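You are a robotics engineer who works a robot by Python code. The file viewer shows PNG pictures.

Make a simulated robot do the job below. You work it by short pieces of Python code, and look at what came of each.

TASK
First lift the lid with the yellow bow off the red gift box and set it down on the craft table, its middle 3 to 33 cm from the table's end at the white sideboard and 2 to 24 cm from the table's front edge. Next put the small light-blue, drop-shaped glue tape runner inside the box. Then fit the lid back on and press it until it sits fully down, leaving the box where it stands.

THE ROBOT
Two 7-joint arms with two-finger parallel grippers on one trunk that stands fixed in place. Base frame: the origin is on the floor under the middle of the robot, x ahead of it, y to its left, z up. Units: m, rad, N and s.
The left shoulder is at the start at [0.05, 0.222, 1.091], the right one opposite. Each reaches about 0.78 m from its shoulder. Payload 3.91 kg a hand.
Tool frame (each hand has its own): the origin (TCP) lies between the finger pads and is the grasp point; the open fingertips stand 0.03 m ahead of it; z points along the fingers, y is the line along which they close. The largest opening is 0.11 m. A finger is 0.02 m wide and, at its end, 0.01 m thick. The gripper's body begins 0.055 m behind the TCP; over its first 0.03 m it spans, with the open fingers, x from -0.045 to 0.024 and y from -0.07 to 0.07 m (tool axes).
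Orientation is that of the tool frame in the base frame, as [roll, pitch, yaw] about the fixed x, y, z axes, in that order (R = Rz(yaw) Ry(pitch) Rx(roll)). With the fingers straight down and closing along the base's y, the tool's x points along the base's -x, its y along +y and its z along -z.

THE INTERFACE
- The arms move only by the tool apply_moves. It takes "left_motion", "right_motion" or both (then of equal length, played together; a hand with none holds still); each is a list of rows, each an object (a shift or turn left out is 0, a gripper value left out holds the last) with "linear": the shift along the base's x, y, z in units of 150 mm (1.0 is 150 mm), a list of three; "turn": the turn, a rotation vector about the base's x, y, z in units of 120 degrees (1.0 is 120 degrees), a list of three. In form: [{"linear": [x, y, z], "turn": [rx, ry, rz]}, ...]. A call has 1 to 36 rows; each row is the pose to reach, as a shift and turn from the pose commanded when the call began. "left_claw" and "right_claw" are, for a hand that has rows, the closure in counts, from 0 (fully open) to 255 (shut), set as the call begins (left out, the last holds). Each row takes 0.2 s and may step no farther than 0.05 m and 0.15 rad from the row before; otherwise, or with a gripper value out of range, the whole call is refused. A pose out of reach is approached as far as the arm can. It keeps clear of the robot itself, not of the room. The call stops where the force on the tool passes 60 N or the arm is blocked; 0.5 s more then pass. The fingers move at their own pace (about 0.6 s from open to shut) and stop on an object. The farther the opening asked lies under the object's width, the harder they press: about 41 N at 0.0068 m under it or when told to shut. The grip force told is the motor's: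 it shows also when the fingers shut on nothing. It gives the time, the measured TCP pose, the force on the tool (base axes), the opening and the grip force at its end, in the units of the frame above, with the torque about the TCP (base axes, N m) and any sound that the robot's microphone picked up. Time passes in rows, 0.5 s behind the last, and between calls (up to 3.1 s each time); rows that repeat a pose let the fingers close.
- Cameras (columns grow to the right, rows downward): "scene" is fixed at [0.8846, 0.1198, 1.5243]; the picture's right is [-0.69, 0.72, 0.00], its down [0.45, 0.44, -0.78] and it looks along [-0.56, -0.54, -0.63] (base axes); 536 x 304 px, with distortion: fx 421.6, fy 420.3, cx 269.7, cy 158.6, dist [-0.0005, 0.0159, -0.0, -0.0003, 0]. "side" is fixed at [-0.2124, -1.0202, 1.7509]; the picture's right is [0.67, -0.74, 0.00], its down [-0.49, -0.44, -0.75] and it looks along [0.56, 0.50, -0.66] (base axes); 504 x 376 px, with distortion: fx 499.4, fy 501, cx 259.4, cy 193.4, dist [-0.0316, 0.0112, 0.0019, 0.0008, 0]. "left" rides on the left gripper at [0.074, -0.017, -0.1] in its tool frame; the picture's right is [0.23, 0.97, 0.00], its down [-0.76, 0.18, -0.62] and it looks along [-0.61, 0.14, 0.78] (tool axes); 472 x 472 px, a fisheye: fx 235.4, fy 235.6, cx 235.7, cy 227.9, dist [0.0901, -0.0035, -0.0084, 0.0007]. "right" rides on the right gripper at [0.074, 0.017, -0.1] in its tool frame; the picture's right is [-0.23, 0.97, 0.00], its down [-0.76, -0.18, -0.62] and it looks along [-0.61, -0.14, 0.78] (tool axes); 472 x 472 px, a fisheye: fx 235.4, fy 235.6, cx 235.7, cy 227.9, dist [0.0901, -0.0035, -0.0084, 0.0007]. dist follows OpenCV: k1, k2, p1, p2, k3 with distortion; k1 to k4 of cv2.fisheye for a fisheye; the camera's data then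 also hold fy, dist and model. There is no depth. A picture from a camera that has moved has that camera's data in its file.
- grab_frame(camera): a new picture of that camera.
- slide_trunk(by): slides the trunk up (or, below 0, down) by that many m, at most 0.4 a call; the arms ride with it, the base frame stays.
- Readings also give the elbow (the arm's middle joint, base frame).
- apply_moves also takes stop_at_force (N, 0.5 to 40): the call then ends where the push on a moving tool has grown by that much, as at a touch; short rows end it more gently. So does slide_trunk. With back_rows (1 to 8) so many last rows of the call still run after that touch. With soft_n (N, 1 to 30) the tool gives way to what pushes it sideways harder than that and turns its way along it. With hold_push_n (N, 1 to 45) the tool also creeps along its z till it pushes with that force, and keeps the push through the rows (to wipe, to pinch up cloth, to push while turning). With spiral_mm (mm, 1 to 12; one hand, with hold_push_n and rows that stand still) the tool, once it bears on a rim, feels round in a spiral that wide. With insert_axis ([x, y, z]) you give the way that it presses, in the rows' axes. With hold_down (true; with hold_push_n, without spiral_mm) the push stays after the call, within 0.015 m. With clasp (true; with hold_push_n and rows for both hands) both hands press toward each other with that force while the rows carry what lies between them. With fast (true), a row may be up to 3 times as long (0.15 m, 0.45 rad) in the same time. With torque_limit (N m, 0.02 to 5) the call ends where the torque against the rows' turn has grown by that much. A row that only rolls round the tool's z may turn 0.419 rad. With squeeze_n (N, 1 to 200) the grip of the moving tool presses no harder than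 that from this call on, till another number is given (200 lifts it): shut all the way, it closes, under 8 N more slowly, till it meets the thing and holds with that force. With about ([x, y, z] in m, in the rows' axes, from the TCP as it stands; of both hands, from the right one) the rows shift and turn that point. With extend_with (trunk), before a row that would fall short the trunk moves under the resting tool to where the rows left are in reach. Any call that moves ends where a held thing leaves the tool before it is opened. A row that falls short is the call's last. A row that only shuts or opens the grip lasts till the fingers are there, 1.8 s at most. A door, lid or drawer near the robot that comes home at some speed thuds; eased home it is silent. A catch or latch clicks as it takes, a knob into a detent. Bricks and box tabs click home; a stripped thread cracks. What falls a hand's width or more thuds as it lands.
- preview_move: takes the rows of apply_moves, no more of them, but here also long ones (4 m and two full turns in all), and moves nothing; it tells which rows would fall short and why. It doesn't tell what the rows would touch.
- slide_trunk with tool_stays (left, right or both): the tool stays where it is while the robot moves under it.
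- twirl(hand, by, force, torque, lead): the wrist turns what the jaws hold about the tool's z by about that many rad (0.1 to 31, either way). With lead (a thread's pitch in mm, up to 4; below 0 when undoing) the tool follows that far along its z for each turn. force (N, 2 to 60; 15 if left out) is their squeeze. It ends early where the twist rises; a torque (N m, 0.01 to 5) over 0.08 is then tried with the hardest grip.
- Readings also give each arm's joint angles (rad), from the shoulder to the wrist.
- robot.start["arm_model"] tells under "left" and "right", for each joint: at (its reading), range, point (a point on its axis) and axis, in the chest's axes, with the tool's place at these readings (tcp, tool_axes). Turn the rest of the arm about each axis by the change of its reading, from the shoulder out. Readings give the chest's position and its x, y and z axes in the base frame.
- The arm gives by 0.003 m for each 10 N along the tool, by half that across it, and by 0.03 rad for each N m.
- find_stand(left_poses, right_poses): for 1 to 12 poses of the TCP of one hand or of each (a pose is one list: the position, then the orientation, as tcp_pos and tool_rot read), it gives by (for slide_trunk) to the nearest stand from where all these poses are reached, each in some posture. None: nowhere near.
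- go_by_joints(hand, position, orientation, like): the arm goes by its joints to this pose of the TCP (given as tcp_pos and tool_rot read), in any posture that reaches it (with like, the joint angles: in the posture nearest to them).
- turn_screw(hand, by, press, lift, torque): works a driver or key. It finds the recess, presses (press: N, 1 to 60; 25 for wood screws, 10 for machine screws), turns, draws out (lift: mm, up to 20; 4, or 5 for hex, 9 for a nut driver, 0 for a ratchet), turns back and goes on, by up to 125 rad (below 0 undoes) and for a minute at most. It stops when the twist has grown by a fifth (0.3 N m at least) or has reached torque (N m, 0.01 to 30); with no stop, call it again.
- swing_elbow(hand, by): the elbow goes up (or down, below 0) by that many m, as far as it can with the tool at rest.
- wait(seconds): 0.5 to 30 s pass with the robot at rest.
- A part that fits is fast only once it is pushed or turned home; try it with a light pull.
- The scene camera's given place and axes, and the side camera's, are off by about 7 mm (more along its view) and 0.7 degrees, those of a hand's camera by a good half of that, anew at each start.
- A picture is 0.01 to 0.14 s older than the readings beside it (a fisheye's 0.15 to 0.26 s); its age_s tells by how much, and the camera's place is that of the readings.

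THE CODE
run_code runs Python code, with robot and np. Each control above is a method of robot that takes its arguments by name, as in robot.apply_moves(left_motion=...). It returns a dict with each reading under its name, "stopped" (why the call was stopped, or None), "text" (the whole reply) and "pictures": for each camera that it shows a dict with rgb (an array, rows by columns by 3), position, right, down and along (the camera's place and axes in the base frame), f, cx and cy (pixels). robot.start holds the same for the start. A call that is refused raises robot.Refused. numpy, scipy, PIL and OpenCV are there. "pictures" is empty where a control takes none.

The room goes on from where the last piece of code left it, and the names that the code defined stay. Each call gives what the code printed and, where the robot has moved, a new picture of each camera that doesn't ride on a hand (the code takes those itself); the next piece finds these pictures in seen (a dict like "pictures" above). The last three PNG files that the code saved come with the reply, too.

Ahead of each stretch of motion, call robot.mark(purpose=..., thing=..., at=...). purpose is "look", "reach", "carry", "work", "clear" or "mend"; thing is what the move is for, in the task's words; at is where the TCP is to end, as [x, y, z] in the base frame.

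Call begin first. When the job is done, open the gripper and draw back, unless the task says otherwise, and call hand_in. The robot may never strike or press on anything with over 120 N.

Request:
begin()

```text
The code runs in /workdir/runs/start0.
t: 0.0
left_tcp_pos: [0.4023, -0.0334, 1.0783]
left_tool_rot: [-3.141, 0.001, 3.142]
left_wrist_force: [-0.3, -1.2, -0.6]
left_wrist_torque: [-0.02, -0.03, -0.01]
left_grip_width: 0.1101
left_gripper_force: 0.0
left_joint angles: [1.899, 0.112, -1.389, 1.424, -1.269, 1.824, -1.759]
left_elbow: [0.3327, 0.2338, 1.1903]
right_tcp_pos: [0.258, -0.3108, 1.1624]
right_tool_rot: [-3.141, 0.0, -3.141]
right_wrist_force: [-1.1, -0.5, -0.4]
right_wrist_torque: [-0.01, -0.02, -0.03]
right_grip_width: 0.1098
right_gripper_force: 0.0
right_joint angles: [0.204, 2.143, 0.476, 2.021, -0.726, 1.847, -2.482]
right_elbow: [0.0334, -0.465, 1.262]
trunk travel left (down, up): [-0.333, 0.15]
chest position: [0.0005, 0.0001, 1.0906]
chest axes: [[1.0, -0.0002, 0.0], [0.0002, 1.0, 0.0], [0.0, 0.0, 1.0]]
at 0 s; pictures: scene, side
```

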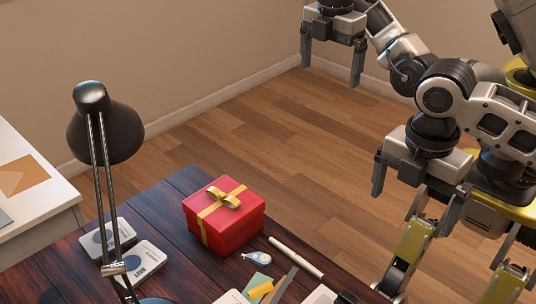

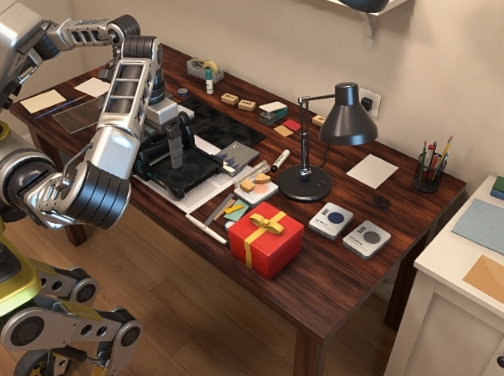

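```python
import cv2, json
from PIL import Image
print(robot.start.keys())
for k,v in robot.start.items():
    if k not in('pictures','text'): print(k,v)
P={}
for c in ['scene','side','left','right']:
    r=robot.grab_frame(camera=c)
    P[c]=r['pictures'][c]
    print(c,{k:v for k,v in P[c].items() if k!='rgb'})
def save(p,name,s=2,box=None):
    a=p['rgb'] if isinstance(p,dict) else p
    if box: a=a[box[1]:box[3],box[0]:box[2]]
    a=cv2.resize(np.ascontiguousarray(a),None,fx=s,fy=s,interpolation=cv2.INTER_CUBIC)
    Image.fromarray(a).save(name)
save(P['scene'],'scene.png',3);save(P['side'],'side.png',3);save(P['right'],'right.png',2)
```

```text
dict_keys(['stopped', 'text', 't', 'left_tcp_pos', 'left_tool_rot', 'left_wrist_force', 'left_wrist_torque', 'left_grip_width', 'left_gripper_force', 'left_joint angles', 'left_elbow', 'right_tcp_pos', 'right_tool_rot', 'right_wrist_force', 'right_wrist_torque', 'right_grip_width', 'right_gripper_force', 'right_joint angles', 'right_elbow', 'trunk travel left (down, up)', 'chest position', 'chest axes', 'pictures', 'arm_model'])
stopped None
t 0.0
left_tcp_pos [0.4023, -0.0334, 1.0783]
left_tool_rot [-3.141, 0.001, 3.142]
left_wrist_force [-0.3, -1.2, -0.6]
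left_wrist_torque [-0.02, -0.03, -0.01]
left_grip_width 0.1101
left_gripper_force 0.0
left_joint angles [1.899, 0.112, -1.389, 1.424, -1.269, 1.824, -1.759]
left_elbow [0.3327, 0.2338, 1.1903]
right_tcp_pos [0.258, -0.3108, 1.1624]
right_tool_rot [-3.141, 0.0, -3.141]
right_wrist_force [-1.1, -0.5, -0.4]
right_wrist_torque [-0.01, -0.02, -0.03]
right_grip_width 0.1098
right_gripper_force 0.0
right_joint angles [0.204, 2.143, 0.476, 2.021, -0.726, 1.847, -2.482]
right_elbow [0.0334, -0.465, 1.262]
trunk travel left (down, up) [-0.333, 0.15]
chest position [0.0005, 0.0001, 1.0906]
chest axes [[1.0, -0.0002, 0.0], [0.0002, 1.0, 0.0], [0.0, 0.0, 1.0]]
arm_model {'left': {'at': [1.89874, 0.1117, -1.38911, 1.42489, -1.26973, 1.82335, -1.75999], 'range': [[-1.15192, 2.96706], [-0.40143, 2.56563], [-2.56563, 2.56563], [0.03491, 2.51327], [-2.86234, 2.86234], [-2.00713, 2.00713], [-3.00197, 3.00197]], 'point': [[0.05, 0.1578, 0.0], [0.05, 0.2222, 0.0], [0.134, 0.2322, 0.0286], [0.3309, 0.2359, 0.0994], [0.3661, 0.1533, 0.1282], [0.4018, -0.0329, 0.1773], [0.4018, -0.0329, 0.1223]], 'axis': [[0.0, -1.0, 0.0], [-0.3221, 0.0, 0.9467], [-0.9408, -0.1115, -0.3201], [0.3359, -0.1795, -0.9246], [-0.182, 0.9508, -0.2507], [0.9822, 0.1879, -0.0004], [0.0002, 0.001, 1.0]], 'slides': [False, False, False, False, False, False, False], 'tcp': [0.4017, -0.0331, -0.0127], 'tool_axes': [[-1.0, 0.0002, 0.0002], [0.0002, 1.0, -0.001], [-0.0002, -0.001, -1.0]]}, 'right': {'at': [0.2042, 2.14257, 0.47647, 2.02057, -0.72588, 1.84603, -2.48273], 'range': [[-1.15192, 2.96706], [-0.40143, 2.56563], [-2.56563, 2.56563], [0.03491, 2.51327], [-2.86234, 2.86234], [-2.00713, 2.00713], [-3.00197, 3.00197]], 'point': [[0.05, -0.1578, 0.0], [0.05, -0.2222, 0.0], [0.0402, -0.2973, 0.0473], [0.0332, -0.4675, 0.1689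], [0.1082, -0.4262, 0.2083], [0.2572, -0.3108, 0.2616], [0.2572, -0.3108, 0.2066]], 'axis': [[0.0, -1.0, 0.0], [-0.9792, 0.0, -0.2027], [-0.1097, -0.8409, 0.53], [-0.6006, 0.4809, 0.6388], [0.7609, 0.5891, 0.2719], [-0.6122, 0.7907, 0.0], [0.0, 0.0001, -1.0]], 'slides': [False, False, False, False, False, False, False], 'tcp': [0.2573, -0.3108, 0.0716], 'tool_axes': [[-1.0, 0.0001, 0.0], [0.0001, 1.0, 0.0001], [0.0, 0.0001, -1.0]]}}
scene {'position': array([0.8846, 0.1198, 1.5243]), 'right': array([-0.6918,  0.7221,  0.    ]), 'down': array([ 0.4542,  0.4351, -0.7774]), 'along': array([-0.5613, -0.5378, -0.629 ]), 'f': 421.6, 'cx': 269.7, 'cy': 158.6, 'fy': 420.3, 'dist': array([-0.0005,  0.0159, -0.    , -0.0003,  0.    ]), 'model': 'radial', 'age_s': 0.069}
side {'position': array([-0.2124, -1.0202,  1.7509]), 'right': array([ 0.6692, -0.7431,  0.    ]), 'down': array([-0.4917, -0.4428, -0.7498]), 'along': array([ 0.5572,  0.5018, -0.6616]), 'f': 499.4, 'cx': 259.4, 'cy': 193.4, 'fy': 501.0, 'dist': array([-0.0316,  0.0112,  0.0019,  0.0008,  0.    ]), 'model': 'radial', 'age_s': 0.066}
left {'position': array([ 0.3288, -0.0509,  1.1775]), 'right': array([-2.266e-01,  9.740e-01,  1.000e-04]), 'down': array([0.7615, 0.1771, 0.6236]), 'along': array([ 0.6073,  0.1414, -0.7818]), 'f': 235.4, 'cx': 235.7, 'cy': 227.9, 'fy': 235.6, 'dist': array([ 0.0901, -0.0035, -0.0084,  0.0007]), 'model': 'fisheye', 'age_s': 0.183}
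right {'position': array([ 0.1859, -0.2947,  1.2631]), 'right': array([ 2.270e-01,  9.739e-01, -1.000e-04]), 'down': array([ 0.7612, -0.1774,  0.6237]), 'along': array([ 0.6074, -0.1417, -0.7816]), 'f': 235.4, 'cx': 235.7, 'cy': 227.9, 'fy': 235.6, 'dist': array([ 0.0901, -0.0035, -0.0084,  0.0007]), 'model': 'fisheye', 'age_s': 0.22}
at 0 s; pictures: scene.png, side.png, right.png
```

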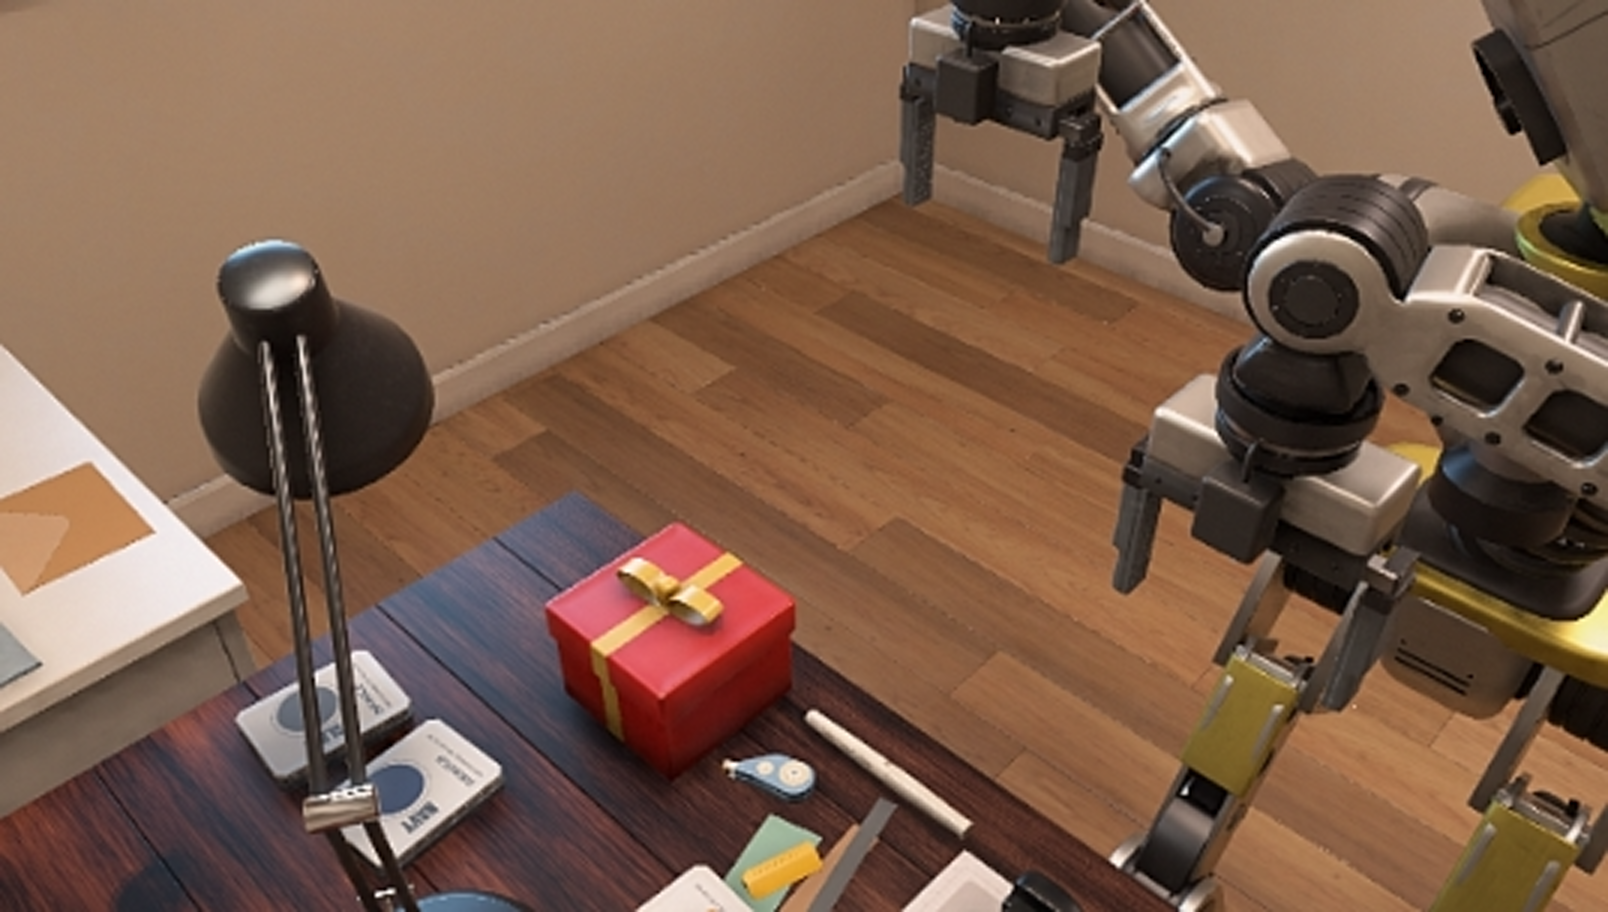

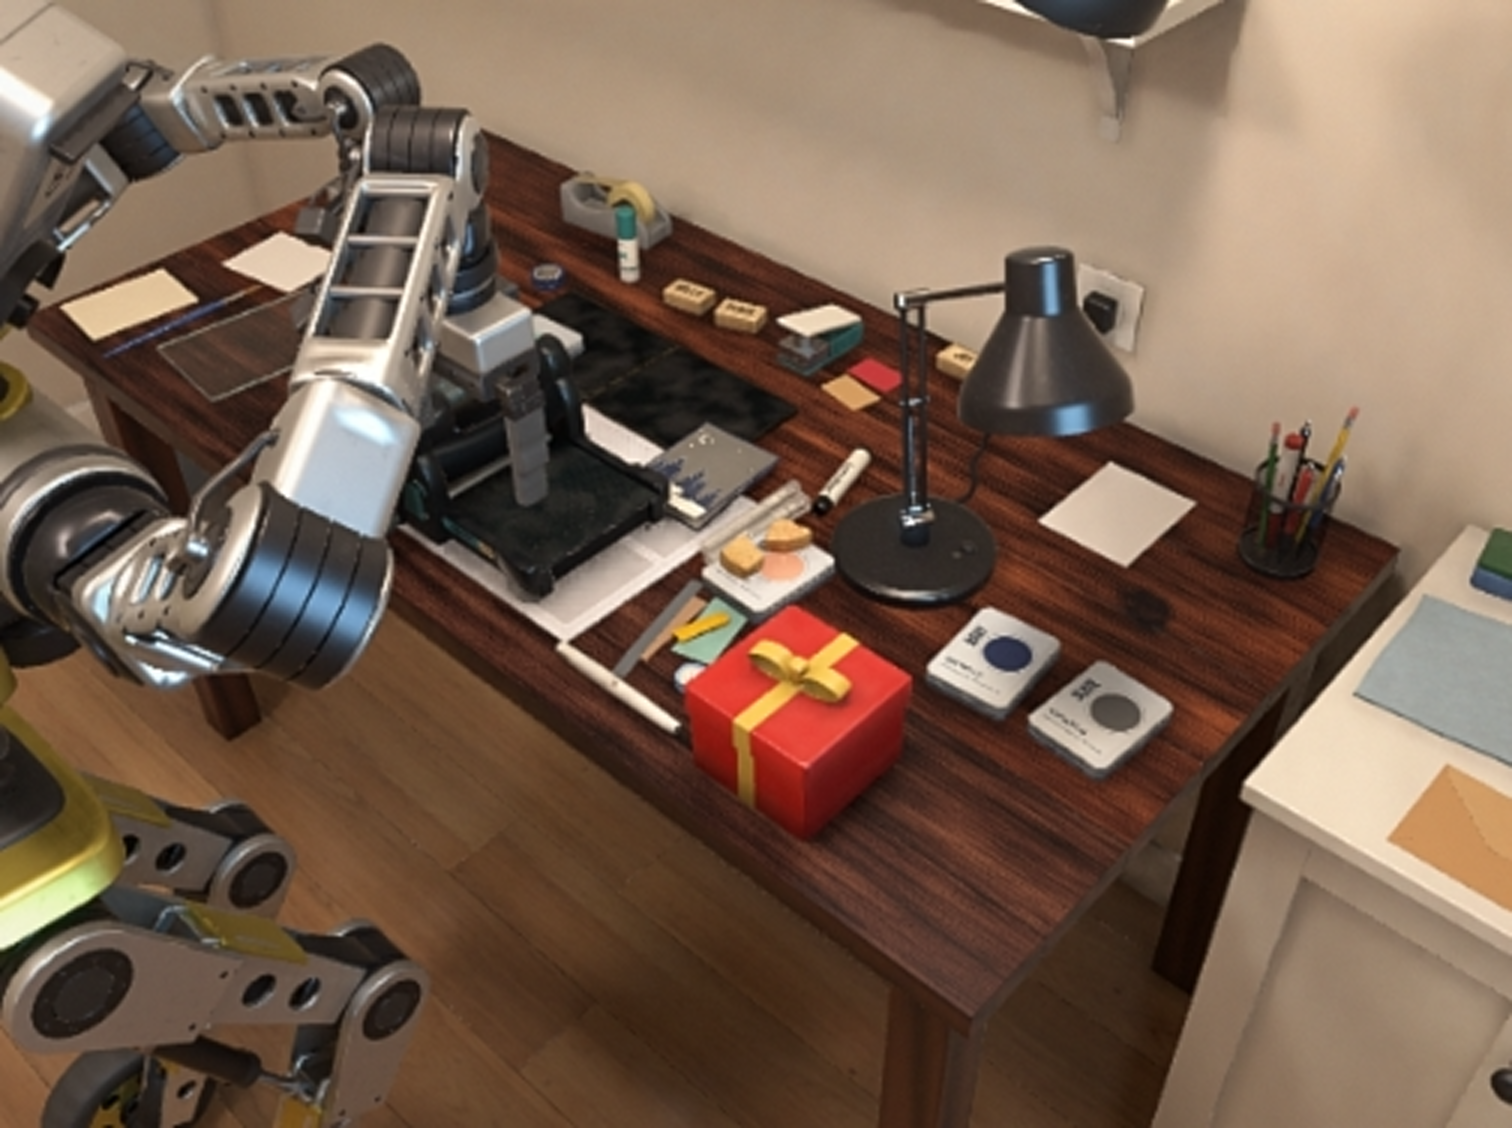

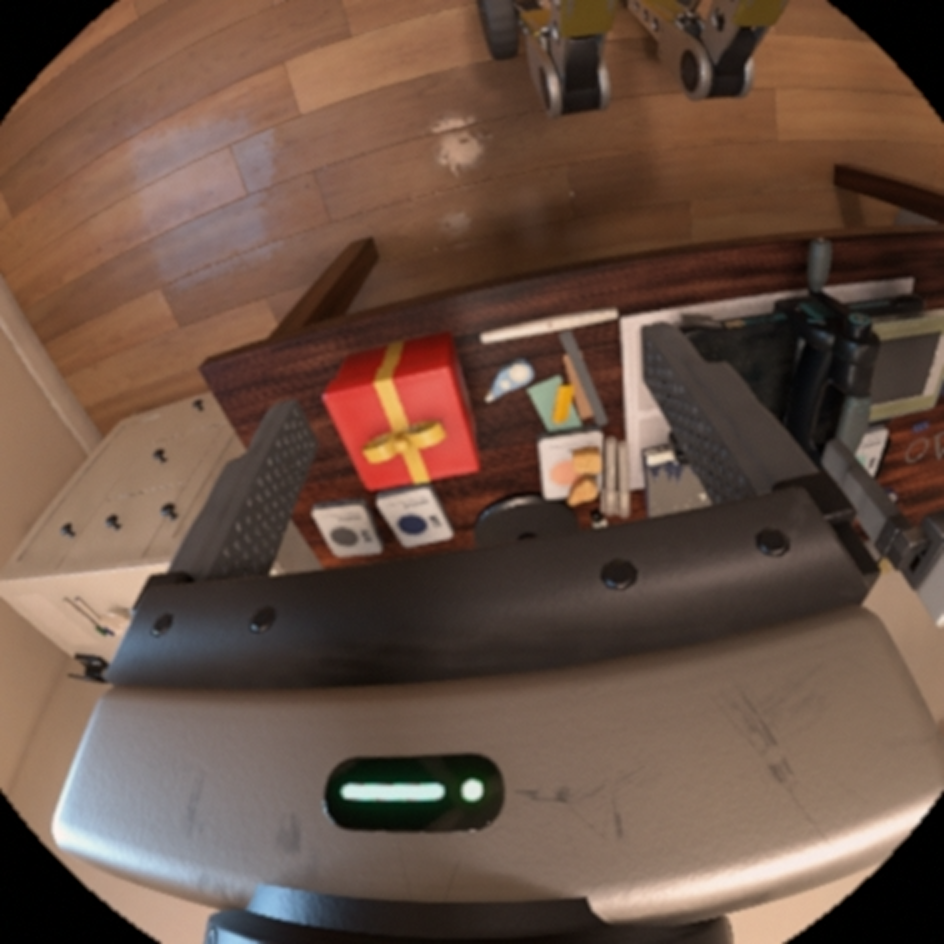

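```python
def KD(p):
    return np.array([[p['f'],0,p['cx']],[0,p.get('fy',p['f']),p['cy']],[0,0,1.]]),np.array(p['dist'],float)
def RC(p): return np.array([p['right'],p['down'],p['along']]).T
def ray(p,uv):
    K,D=KD(p);x=np.array(uv,float).reshape(1,1,2)
    n=(cv2.fisheye.undistortPoints(x,K,D) if p['model']=='fisheye' else cv2.undistortPoints(x,K,D)).ravel()
    d=RC(p)@np.array([n[0],n[1],1]);return np.array(p['position']),d/np.linalg.norm(d)
def proj(p,X):
    K,D=KD(p);X=np.atleast_2d(np.array(X,float));Y=(X-p['position'])@RC(p)
    if p['model']=='fisheye':
        r=np.hypot(Y[:,0],Y[:,1]);t=np.arctan2(r,Y[:,2]);td=t*(1+D[0]*t**2+D[1]*t**4+D[2]*t**6+D[3]*t**8)
        return np.c_[K[0,0]*td*Y[:,0]/(r+1e-12)+K[0,2],K[1,1]*td*Y[:,1]/(r+1e-12)+K[1,2]]
    return cv2.projectPoints(Y.reshape(-1,1,3),np.zeros(3),np.zeros(3),K,D)[0].reshape(-1,2)
def onz(p,uv,z):
    o,d=ray(p,uv);return o+d*(z-o[2])/d[2]
def tri(obs):
    A=np.zeros((3,3));b=np.zeros(3);rs=[ray(p,uv) for p,uv in obs]
    for o,d in rs:
        M=np.eye(3)-np.outer(d,d);A+=M;b+=M@o
    X=np.linalg.solve(A,b)
    return X,[round(float(np.linalg.norm(np.cross(X-o,d))),4) for o,d in rs]
def Z(uv,s,box=(0,0)): return ((uv[0]+.5)/s-.5+box[0],(uv[1]+.5)/s-.5+box[1])
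np.set_printoptions(precision=4,suppress=True)
save(P['scene'],'a.png',8,(160,150,300,290));save(P['side'],'b.png',9,(205,185,320,295));save(P['right'],'c.png',8,(150,150,280,260))
```

```text
at 0 s; pictures: a.png, b.png, c.png
```

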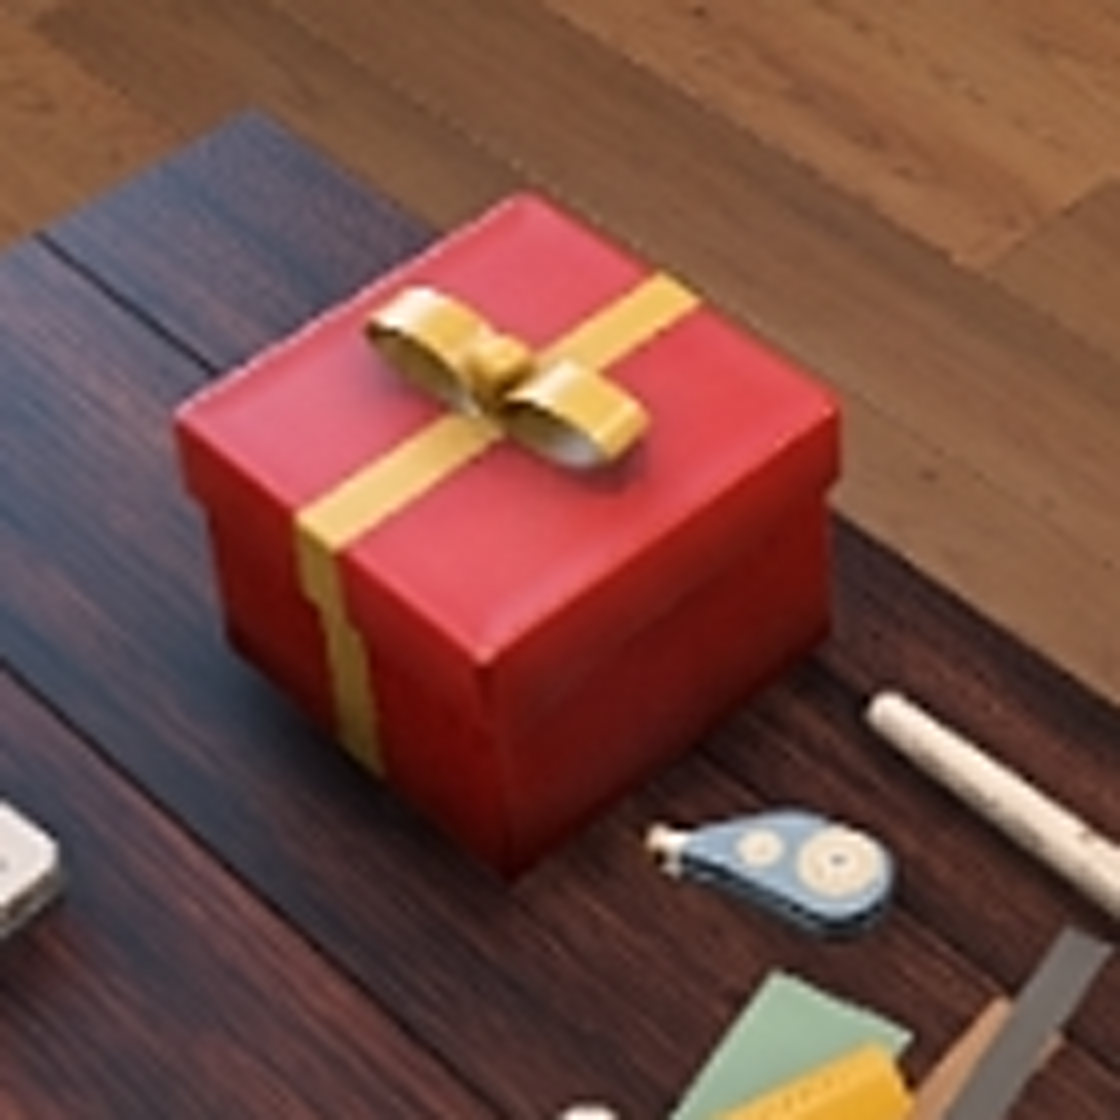

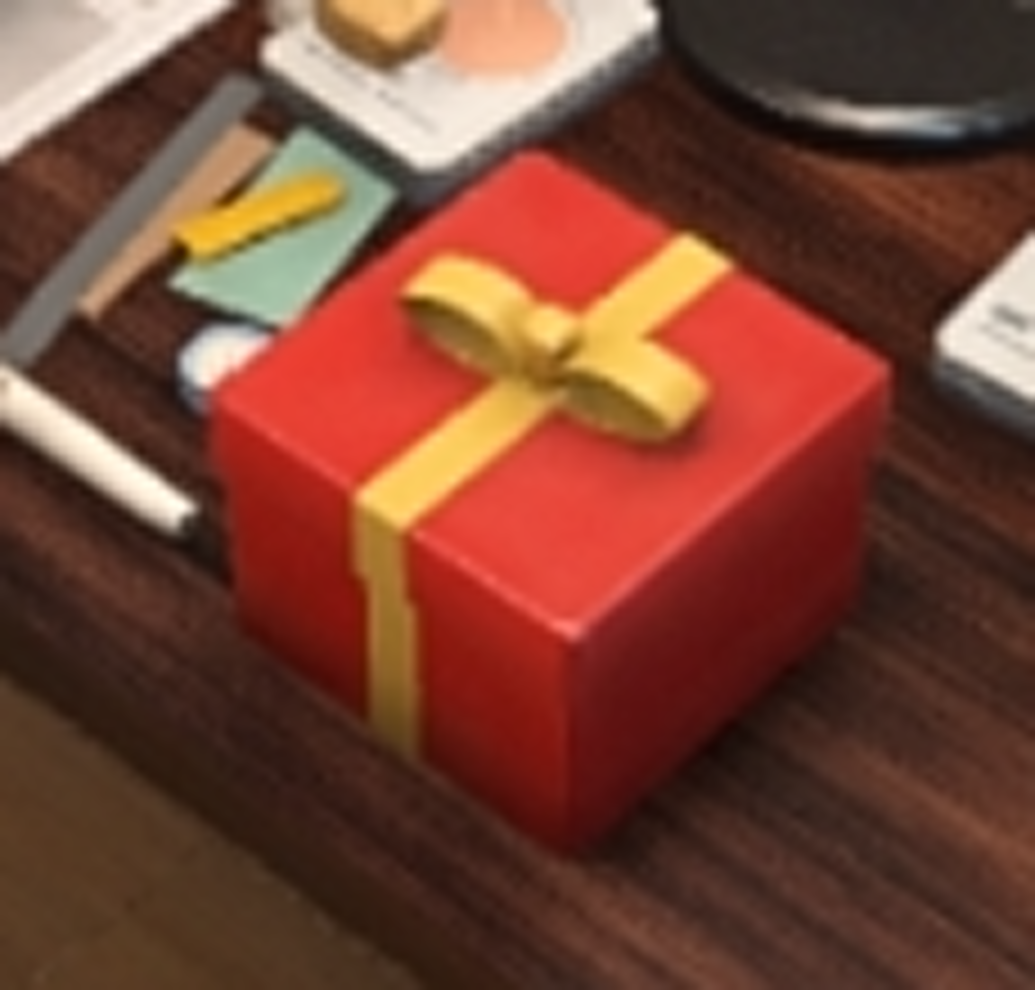

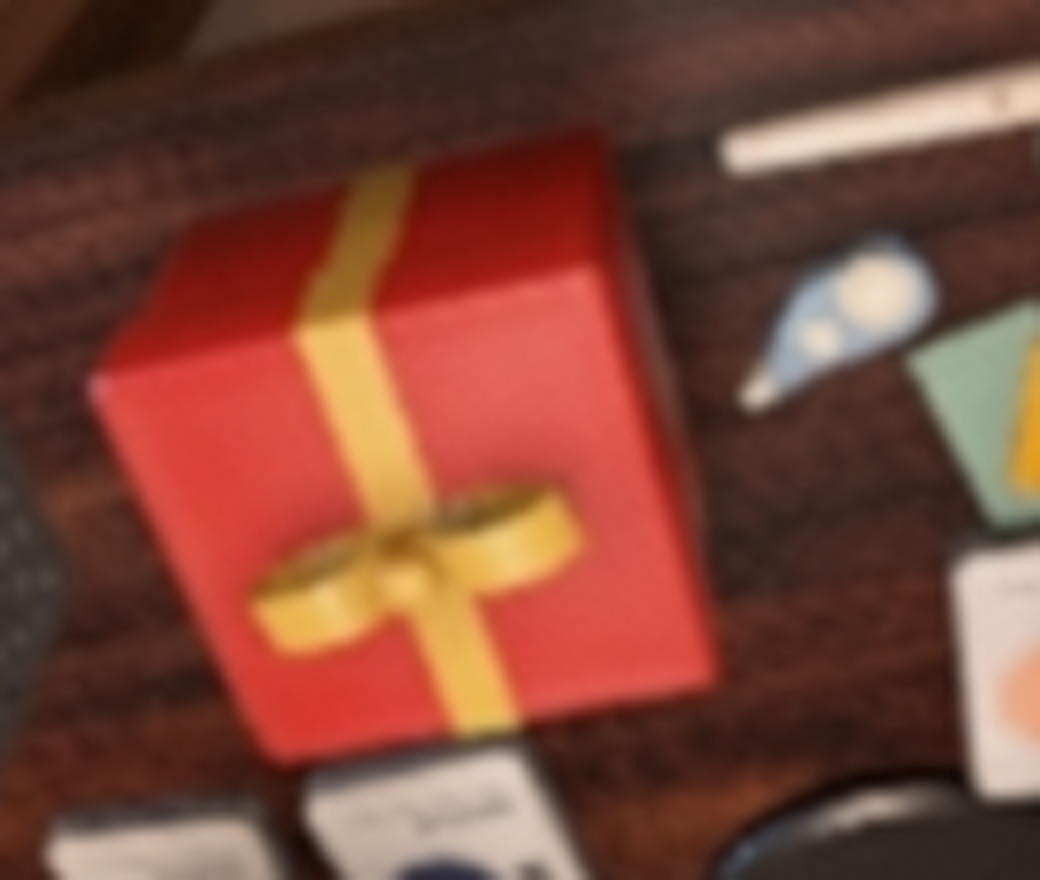

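```python
sc=lambda uv:(P['scene'],Z(uv,8,(160,150)))
sd=lambda uv:(P['side'],Z(uv,9,(205,185)))
rt=lambda uv:(P['right'],Z(uv,8,(150,150)))
sc3=lambda uv:(P['scene'],Z(uv,3)); sd3=lambda uv:(P['side'],Z(uv,3)); rt2=lambda uv:(P['right'],Z(uv,2))
pts={'NR':[sc((525,188)),sd((572,638)),rt((88,382))],
'NL':[sc((845,402)),sd((210,395)),rt((592,268))],
'FL':[sc((484,662)),sd((530,146)),rt((720,684))],
'FR':[sc((172,415)),sd((892,368)),rt((272,770))],
'knot':[sc((498,350)),sd((552,322)),rt((402,582))],
'bNL':[sc((830,638)),sd((240,628)),rt((602,125))],
'bNR':[sd((572,860)),rt((195,218))],
'bFR':[sc((228,640)),sd((860,600))],
'tablecorner':[sc((252,105)),sd3((972,1018)),rt2((201,369))],
'runner_big':[sc((838,860)),rt((872,293))],
'runner_small':[sc((760,848)),rt((820,340))],
'runner_tip':[sc((660,840)),rt((755,398))],
'green':[sc((779,970)),sd((170,286)),rt((908,358))],
'green2':[sc((912,1035)),rt((1030,300))],
'folder_end':[sc((880,705)),sd((188,515)),rt((725,152))],
'lamptop':[sc3((270,272)),sd3((1040,256))],
'lampelbow':[sc3((340,805)),sd3((910,298))],
'sideboard':[sc3((245,583)),sd3((1243,785))],
}
X={}
for k,v in pts.items():
    X[k],e=tri(v);print(k,X[k],e, tri(v[:2])[0])
for a,b in [('NR','NL'),('NL','FL'),('FL','FR'),('FR','NR')]:
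    d=X[b]-X[a];print(a,b,np.linalg.norm(d),np.degrees(np.arctan2(d[1],d[0])))
save(P['left'],'left.png',2)
```

```text
NR [ 0.3944 -0.5022  0.8471] [0.0026, 0.002, 0.0033] [ 0.3963 -0.4997  0.8465]
NL [ 0.3945 -0.3658  0.8465] [0.0019, 0.0016, 0.0023] [ 0.3957 -0.364   0.8466]
FL [ 0.5312 -0.3646  0.8485] [0.0015, 0.0012, 0.0015] [ 0.5319 -0.3634  0.8486]
FR [ 0.5314 -0.5018  0.8482] [0.0043, 0.0005, 0.0041] [ 0.5319 -0.4995  0.8463]
knot [ 0.4624 -0.4343  0.8692] [0.0019, 0.0026, 0.0031] [ 0.4645 -0.4319  0.8697]
bNL [ 0.3988 -0.3684  0.7473] [0.0016, 0.0015, 0.0023] [ 0.3999 -0.3668  0.7474]
bNR [ 0.3975 -0.4988  0.7499] [0.0018, 0.0018] [ 0.3975 -0.4988  0.7499]
bFR [ 0.5286 -0.4971  0.7499] [0.0019, 0.0019] [ 0.5286 -0.4971  0.7499]
tablecorner [ 0.3602 -0.7028  0.7447] [0.0031, 0.0004, 0.0031] [ 0.36   -0.7018  0.7427]
runner_big [ 0.4639 -0.3017  0.7586] [0.0013, 0.0013] [ 0.4639 -0.3017  0.7586]
runner_small [ 0.4763 -0.3202  0.7591] [0.0013, 0.0013] [ 0.4763 -0.3202  0.7591]
runner_tip [ 0.493  -0.3438  0.7576] [0.0017, 0.0017] [ 0.493  -0.3438  0.7576]
green [ 0.4877 -0.2821  0.763 ] [0.0146, 0.0224, 0.0138] [ 0.4906 -0.2723  0.763 ]
green2 [ 0.4846 -0.2537  0.7449] [0.0014, 0.0014] [ 0.4846 -0.2537  0.7449]
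folder_end [ 0.4127 -0.3335  0.7576] [0.002, 0.0031, 0.0039] [ 0.415  -0.331   0.7585]
lamptop [ 0.6599 -0.4939  1.1904] [0.0034, 0.0034] [ 0.6599 -0.4939  1.1904]
lampelbow [ 0.7735 -0.2954  1.0269] [0.0006, 0.0006] [ 0.7735 -0.2954  1.0269]
sideboard [ 0.6606 -0.7532  0.7917] [0.0038, 0.0038] [ 0.6606 -0.7532  0.7917]
NR NL 0.1364613680762877 89.96480098637666
NL FL 0.13675641860793708 0.5137347066025725
FL FR 0.13724230025191306 -89.93520791092473
FR NR 0.13698072612368128 -179.81416488972496
at 0 s; pictures: left.png
```

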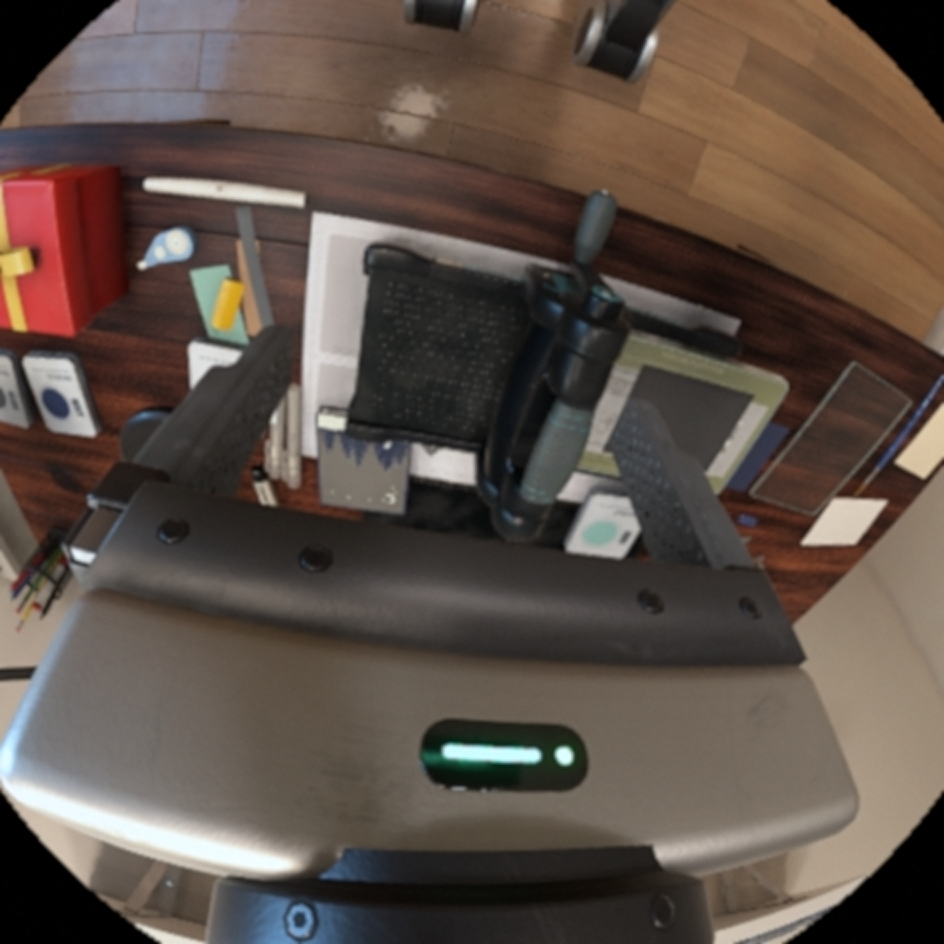

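```python
from scipy.spatial.transform import Rotation as Ro, Slerp
def ortho(p,z,xr,yr,res=0.0005,grid=0.05):
    xs=np.arange(xr[0],xr[1],res);ys=np.arange(yr[0],yr[1],res)
    YY,XX=np.meshgrid(ys,xs)
    uv=proj(p,np.c_[XX.ravel(),YY.ravel(),np.full(XX.size,z)]).astype(np.float32)
    im=cv2.remap(np.ascontiguousarray(p['rgb']),uv[:,0].reshape(XX.shape),uv[:,1].reshape(XX.shape),cv2.INTER_CUBIC)
    if grid:
        ov=im.copy()
        for x in np.arange(np.ceil(xr[0]/grid)*grid,xr[1],grid):
            r=int(round((x-xr[0])/res));cv2.line(ov,(0,r),(im.shape[1],r),(0,255,0),1);cv2.putText(ov,'%.2f'%x,(2,r-2),0,0.5,(255,255,255),2)
        for y in np.arange(np.ceil(yr[0]/grid)*grid,yr[1],grid):
            c=int(round((y-yr[0])/res));cv2.line(ov,(c,0),(c,im.shape[0]),(0,255,0),1);cv2.putText(ov,'%.2f'%y,(c+2,14),0,0.5,(255,255,255),2)
        im=cv2.addWeighted(im,.6,ov,.4,0)
    return im
Image.fromarray(ortho(P['side'],0.748,(0.3,0.76),(-0.76,-0.18))).save('a.png')
Image.fromarray(ortho(P['scene'],0.748,(0.3,0.76),(-0.76,-0.18))).save('b.png')
save(P['scene'],'c.png',8,(360,110,490,245))
def Rdown(deg): # tool x heading deg, fingers down
    return Ro.from_euler('xyz',[np.pi,0,np.radians(deg)])
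p0=np.array(robot.start['right_tcp_pos']);R0=Ro.from_euler('xyz',robot.start['right_tool_rot'])
def row(p,R,p0,R0): return {'linear':((np.array(p)-p0)/0.15).tolist(),'turn':((R*R0.inv()).as_rotvec()/np.radians(120)).tolist()}
W=[([.463,-.434,.95],90),([.463,-.434,.88],90),([.463,-.434,.94],90),([.455,-.605,.94],90),([.455,-.605,.805],90),([.455,-.605,.92],90),([.467,-.305,.92],125),([.467,-.305,.78],125),([.467,-.305,.92],125),([.463,-.434,.92],135),([.463,-.434,.79],135)]
print(robot.preview_move(right_motion=[row(p,Rdown(a),p0,R0) for p,a in W])['text'])
```

```text
right hand would fall short: row 5, 6 (row 5: joint 1 at its end (1 is at the shoulder); short by 0.045 m and 0.0 rad; another posture of the arm reaches the last pose; with extend_with the robot looks for a place from which the rows are in reach)
at 0 s; pictures: scene, side, a.png, b.png, c.png
```

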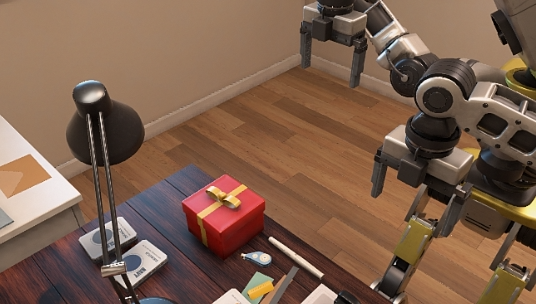

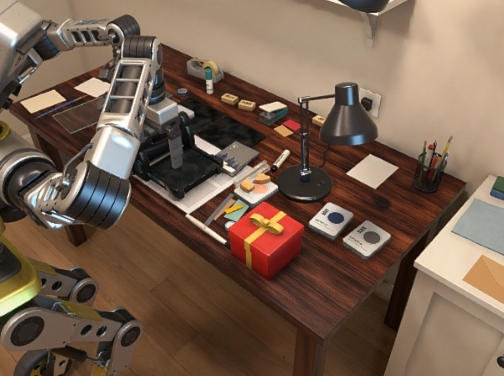

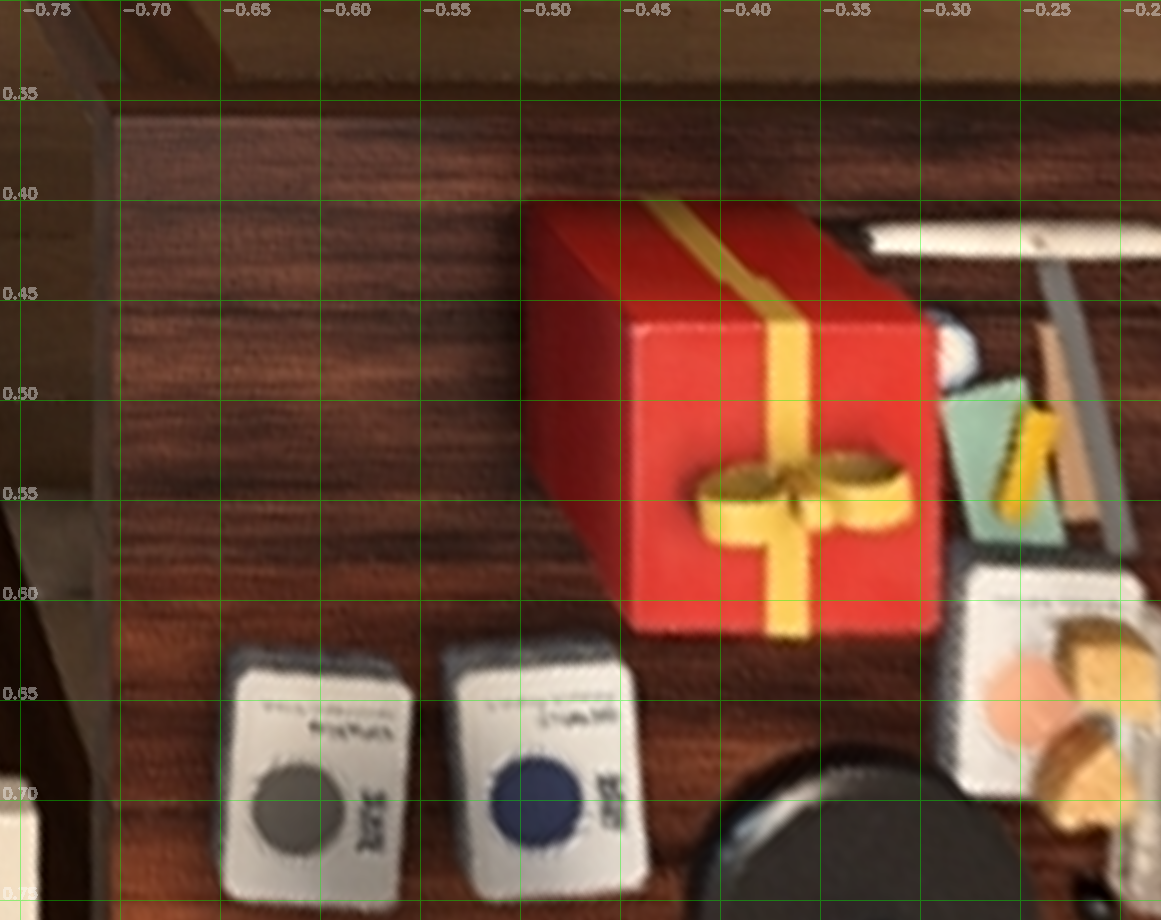

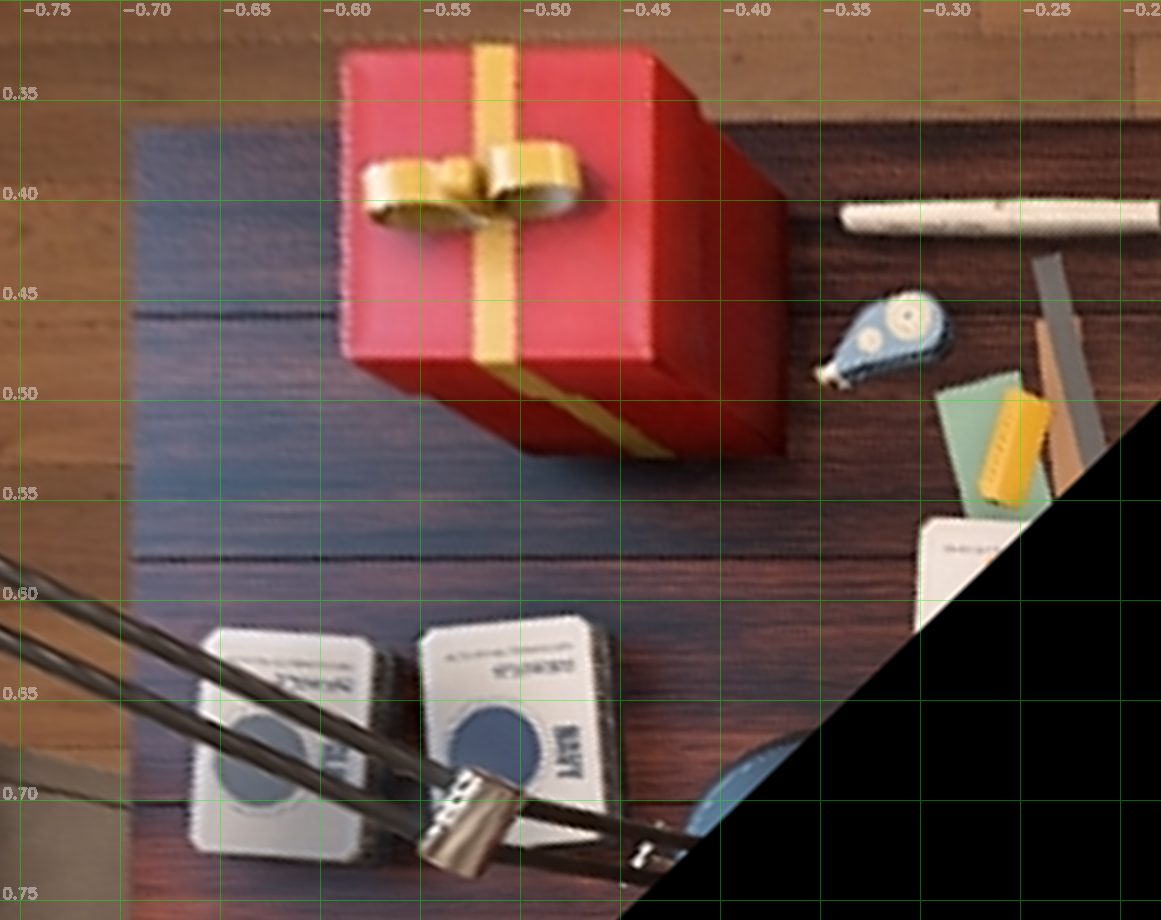

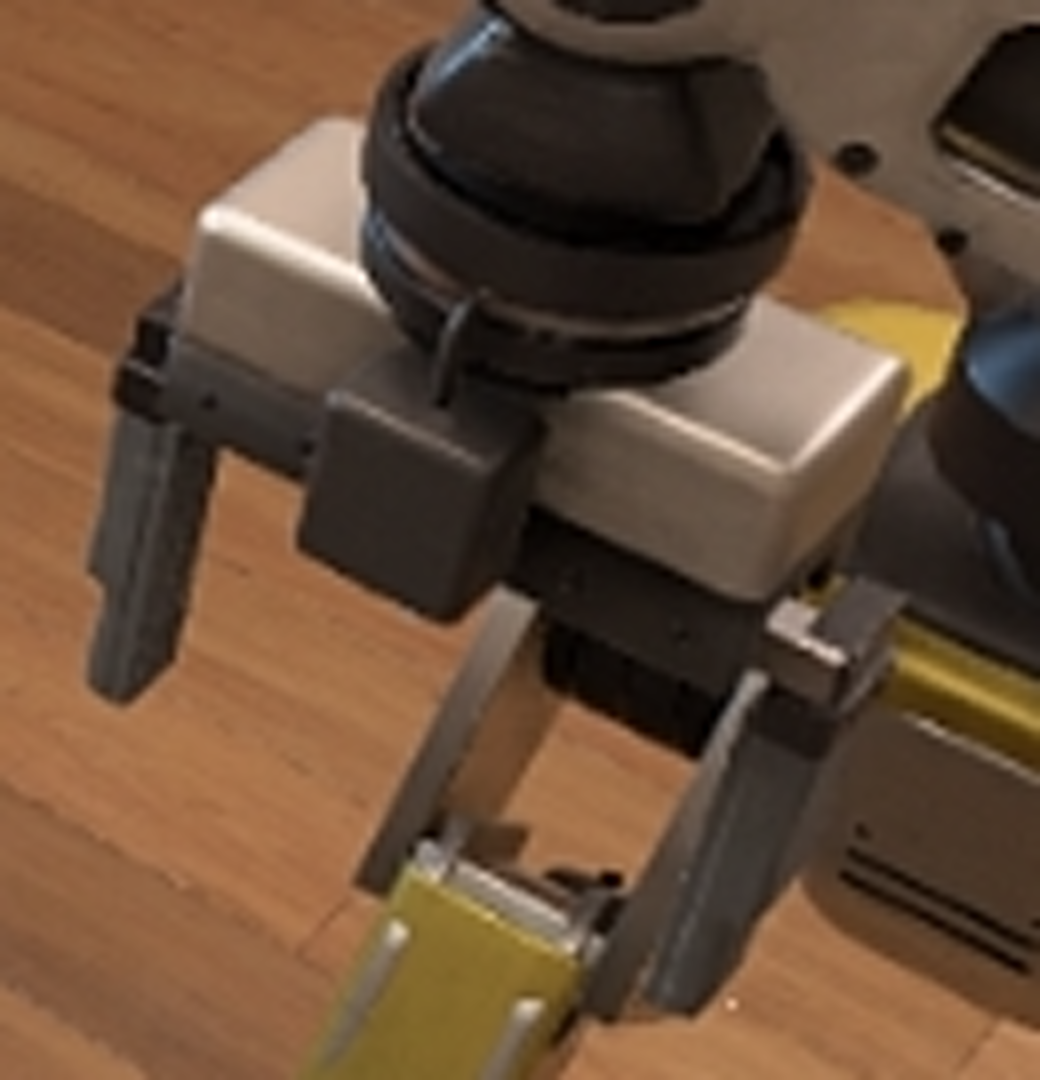

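```python
from scipy.optimize import least_squares
AM=robot.start['arm_model']['right'];chest=np.array(robot.start['chest position'])
rng=np.array(AM['range'])
def fk(q,AM=AM,ch=None):
    ch=chest if ch is None else ch
    R=np.eye(3);t=np.zeros(3);pp=[]
    for i in range(7):
        a=np.array(AM['axis'][i]);a/=np.linalg.norm(a);c=np.array(AM['point'][i])
        pp.append(R@c+t+ch)
        Ri=Ro.from_rotvec(a*(q[i]-AM['at'][i])).as_matrix()
        t=t+R@(c-Ri@c);R=R@Ri
    return R@np.array(AM['tcp'])+t+ch,Ro.from_matrix(R@np.array(AM['tool_axes']).T),np.array(pp)
def ik(p,R,q0,w=0.003,ez=None):
    def f(q):
        a,b,pp=fk(q)
        r=np.r_[a-p,0.3*(b*R.inv()).as_rotvec(),w*(q-q0)]
        if ez is not None: r=np.r_[r,0.1*(pp[3][2]-ez)]
        return r
    s=least_squares(f,np.clip(q0,rng[:,0]+1e-3,rng[:,1]-1e-3),bounds=(rng[:,0],rng[:,1]))
    return s.x,np.linalg.norm(s.fun[:6])
q0=np.array(AM['at'])
q=q0.copy();pa=p0;aa=180
for p,a in W:
    for s in np.linspace(0,1,8)[1:]:
        q,e=ik(pa+(np.array(p)-pa)*s,Rdown(aa+(a-aa)*s),q)
    pa=np.array(p);aa=a
    print(p,a,q.round(2),round(e,4),fk(q)[2][3])
print()
for ez in [1.2,1.15,1.1,1.05,1.0]:
    q,e=ik(np.array(W[0][0]),Rdown(90),np.array([1.3,1.0,1.2,1.4,1.2,1.6,-1.5]),w=0.0005,ez=ez);print(ez,q.round(2),round(e,4),fk(q)[2][3])
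    q,e=ik(np.array(W[0][0]),Rdown(90),np.array([1.3,1.0,-1.2,1.4,-1.2,1.6,-1.5]),w=0.0005,ez=ez);print(ez,q.round(2),round(e,4),fk(q)[2][3])
print(robot.find_stand(right_poses=[list(p)+Rdown(a).as_euler('xyz').tolist() for p,a in W]))
```

```text
[0.463, -0.434, 0.95] 90 [-0.66  2.32  0.24  1.44 -0.88  1.17 -1.5 ] 0.0 [ 0.1923 -0.4376  1.2403]
[0.463, -0.434, 0.88] 90 [-0.83  2.3   0.24  1.45 -0.91  1.01 -1.48] 0.0 [ 0.2128 -0.44    1.2138]
[0.463, -0.434, 0.94] 90 [-0.68  2.31  0.24  1.45 -0.88  1.15 -1.5 ] 0.0 [ 0.1949 -0.4383  1.2369]
[0.455, -0.605, 0.94] 90 [-0.97  2.2   0.32  0.76 -0.78  1.36 -2.06] 0.0 [ 0.2099 -0.4594  1.1758]
[0.455, -0.605, 0.805] 90 [-1.15  2.28 -0.    0.92 -0.38  0.94 -2.16] 0.0202 [ 0.236  -0.4477  1.1512]
[0.455, -0.605, 0.92] 90 [-0.99  2.33 -0.06  0.78 -0.38  1.24 -2.19] 0.0 [ 0.2322 -0.4383  1.1868]
[0.467, -0.305, 0.92] 125 [-0.74  2.57  0.3   1.66 -0.8   0.96 -1.81] 0.0 [ 0.2348 -0.3792  1.2647]
[0.467, -0.305, 0.78] 125 [-1.12  2.57  0.35  1.58 -0.98  0.7  -1.71] 0.0 [ 0.287  -0.3784  1.1834]
[0.467, -0.305, 0.92] 125 [-0.76  2.51  0.37  1.66 -0.88  1.   -1.76] 0.0 [ 0.2326 -0.3929  1.2538]
[0.463, -0.434, 0.92] 135 [-0.75  2.26  0.3   1.45 -0.96  1.14 -2.25] 0.0 [ 0.1967 -0.4472  1.2208]
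[0.463, -0.434, 0.79] 135 [-1.11  2.29  0.35  1.38 -0.97  0.85 -2.25] 0.0 [ 0.2393 -0.4416  1.1624]

1.2 [ 1.97 -0.18  1.97  1.44  1.12  1.33 -2.7 ] 0.0 [ 0.3258 -0.1871  1.1999]
1.2 [ 2.35  1.01 -2.57  1.44 -1.14  1.34 -1.39] 0.0 [ 0.182  -0.468   1.1965]
1.15 [ 1.78 -0.23  1.7   1.44  1.36  1.52 -2.76] 0.0 [ 0.3388 -0.1735  1.1499]
1.15 [ 2.07  1.14 -2.11  1.44 -1.36  1.52 -1.33] 0.0 [ 0.179  -0.4847  1.1496]
1.1 [ 1.59 -0.23  1.44  1.44  1.57  1.71 -2.78] 0.0 [ 0.3447 -0.1737  1.1   ]
1.1 [ 1.63  1.18 -1.49  1.44 -1.57  1.71 -1.31] 0.0 [ 0.1826 -0.4894  1.0999]
1.05 [ 1.41 -0.18  1.18  1.44  1.79  1.9  -2.76] 0.0 [ 0.3439 -0.1868  1.05  ]
1.05 [ 1.21  1.11 -0.88  1.44 -1.79  1.9  -1.33] 0.0 [ 0.1928 -0.4811  1.0502]
1.0 [ 1.31 -0.13  1.04  1.44  1.92  2.01 -2.73] 0.0003 [ 0.3404 -0.1995  1.024 ]
1.0 [ 1.06  1.03 -0.62  1.44 -1.92  2.01 -1.36] 0.0003 [ 0.201  -0.4709  1.0241]
{'stopped': None, 'text': 'by: None', 'by': None, 'pictures': {}}
at 0 s; pictures: scene, side
```

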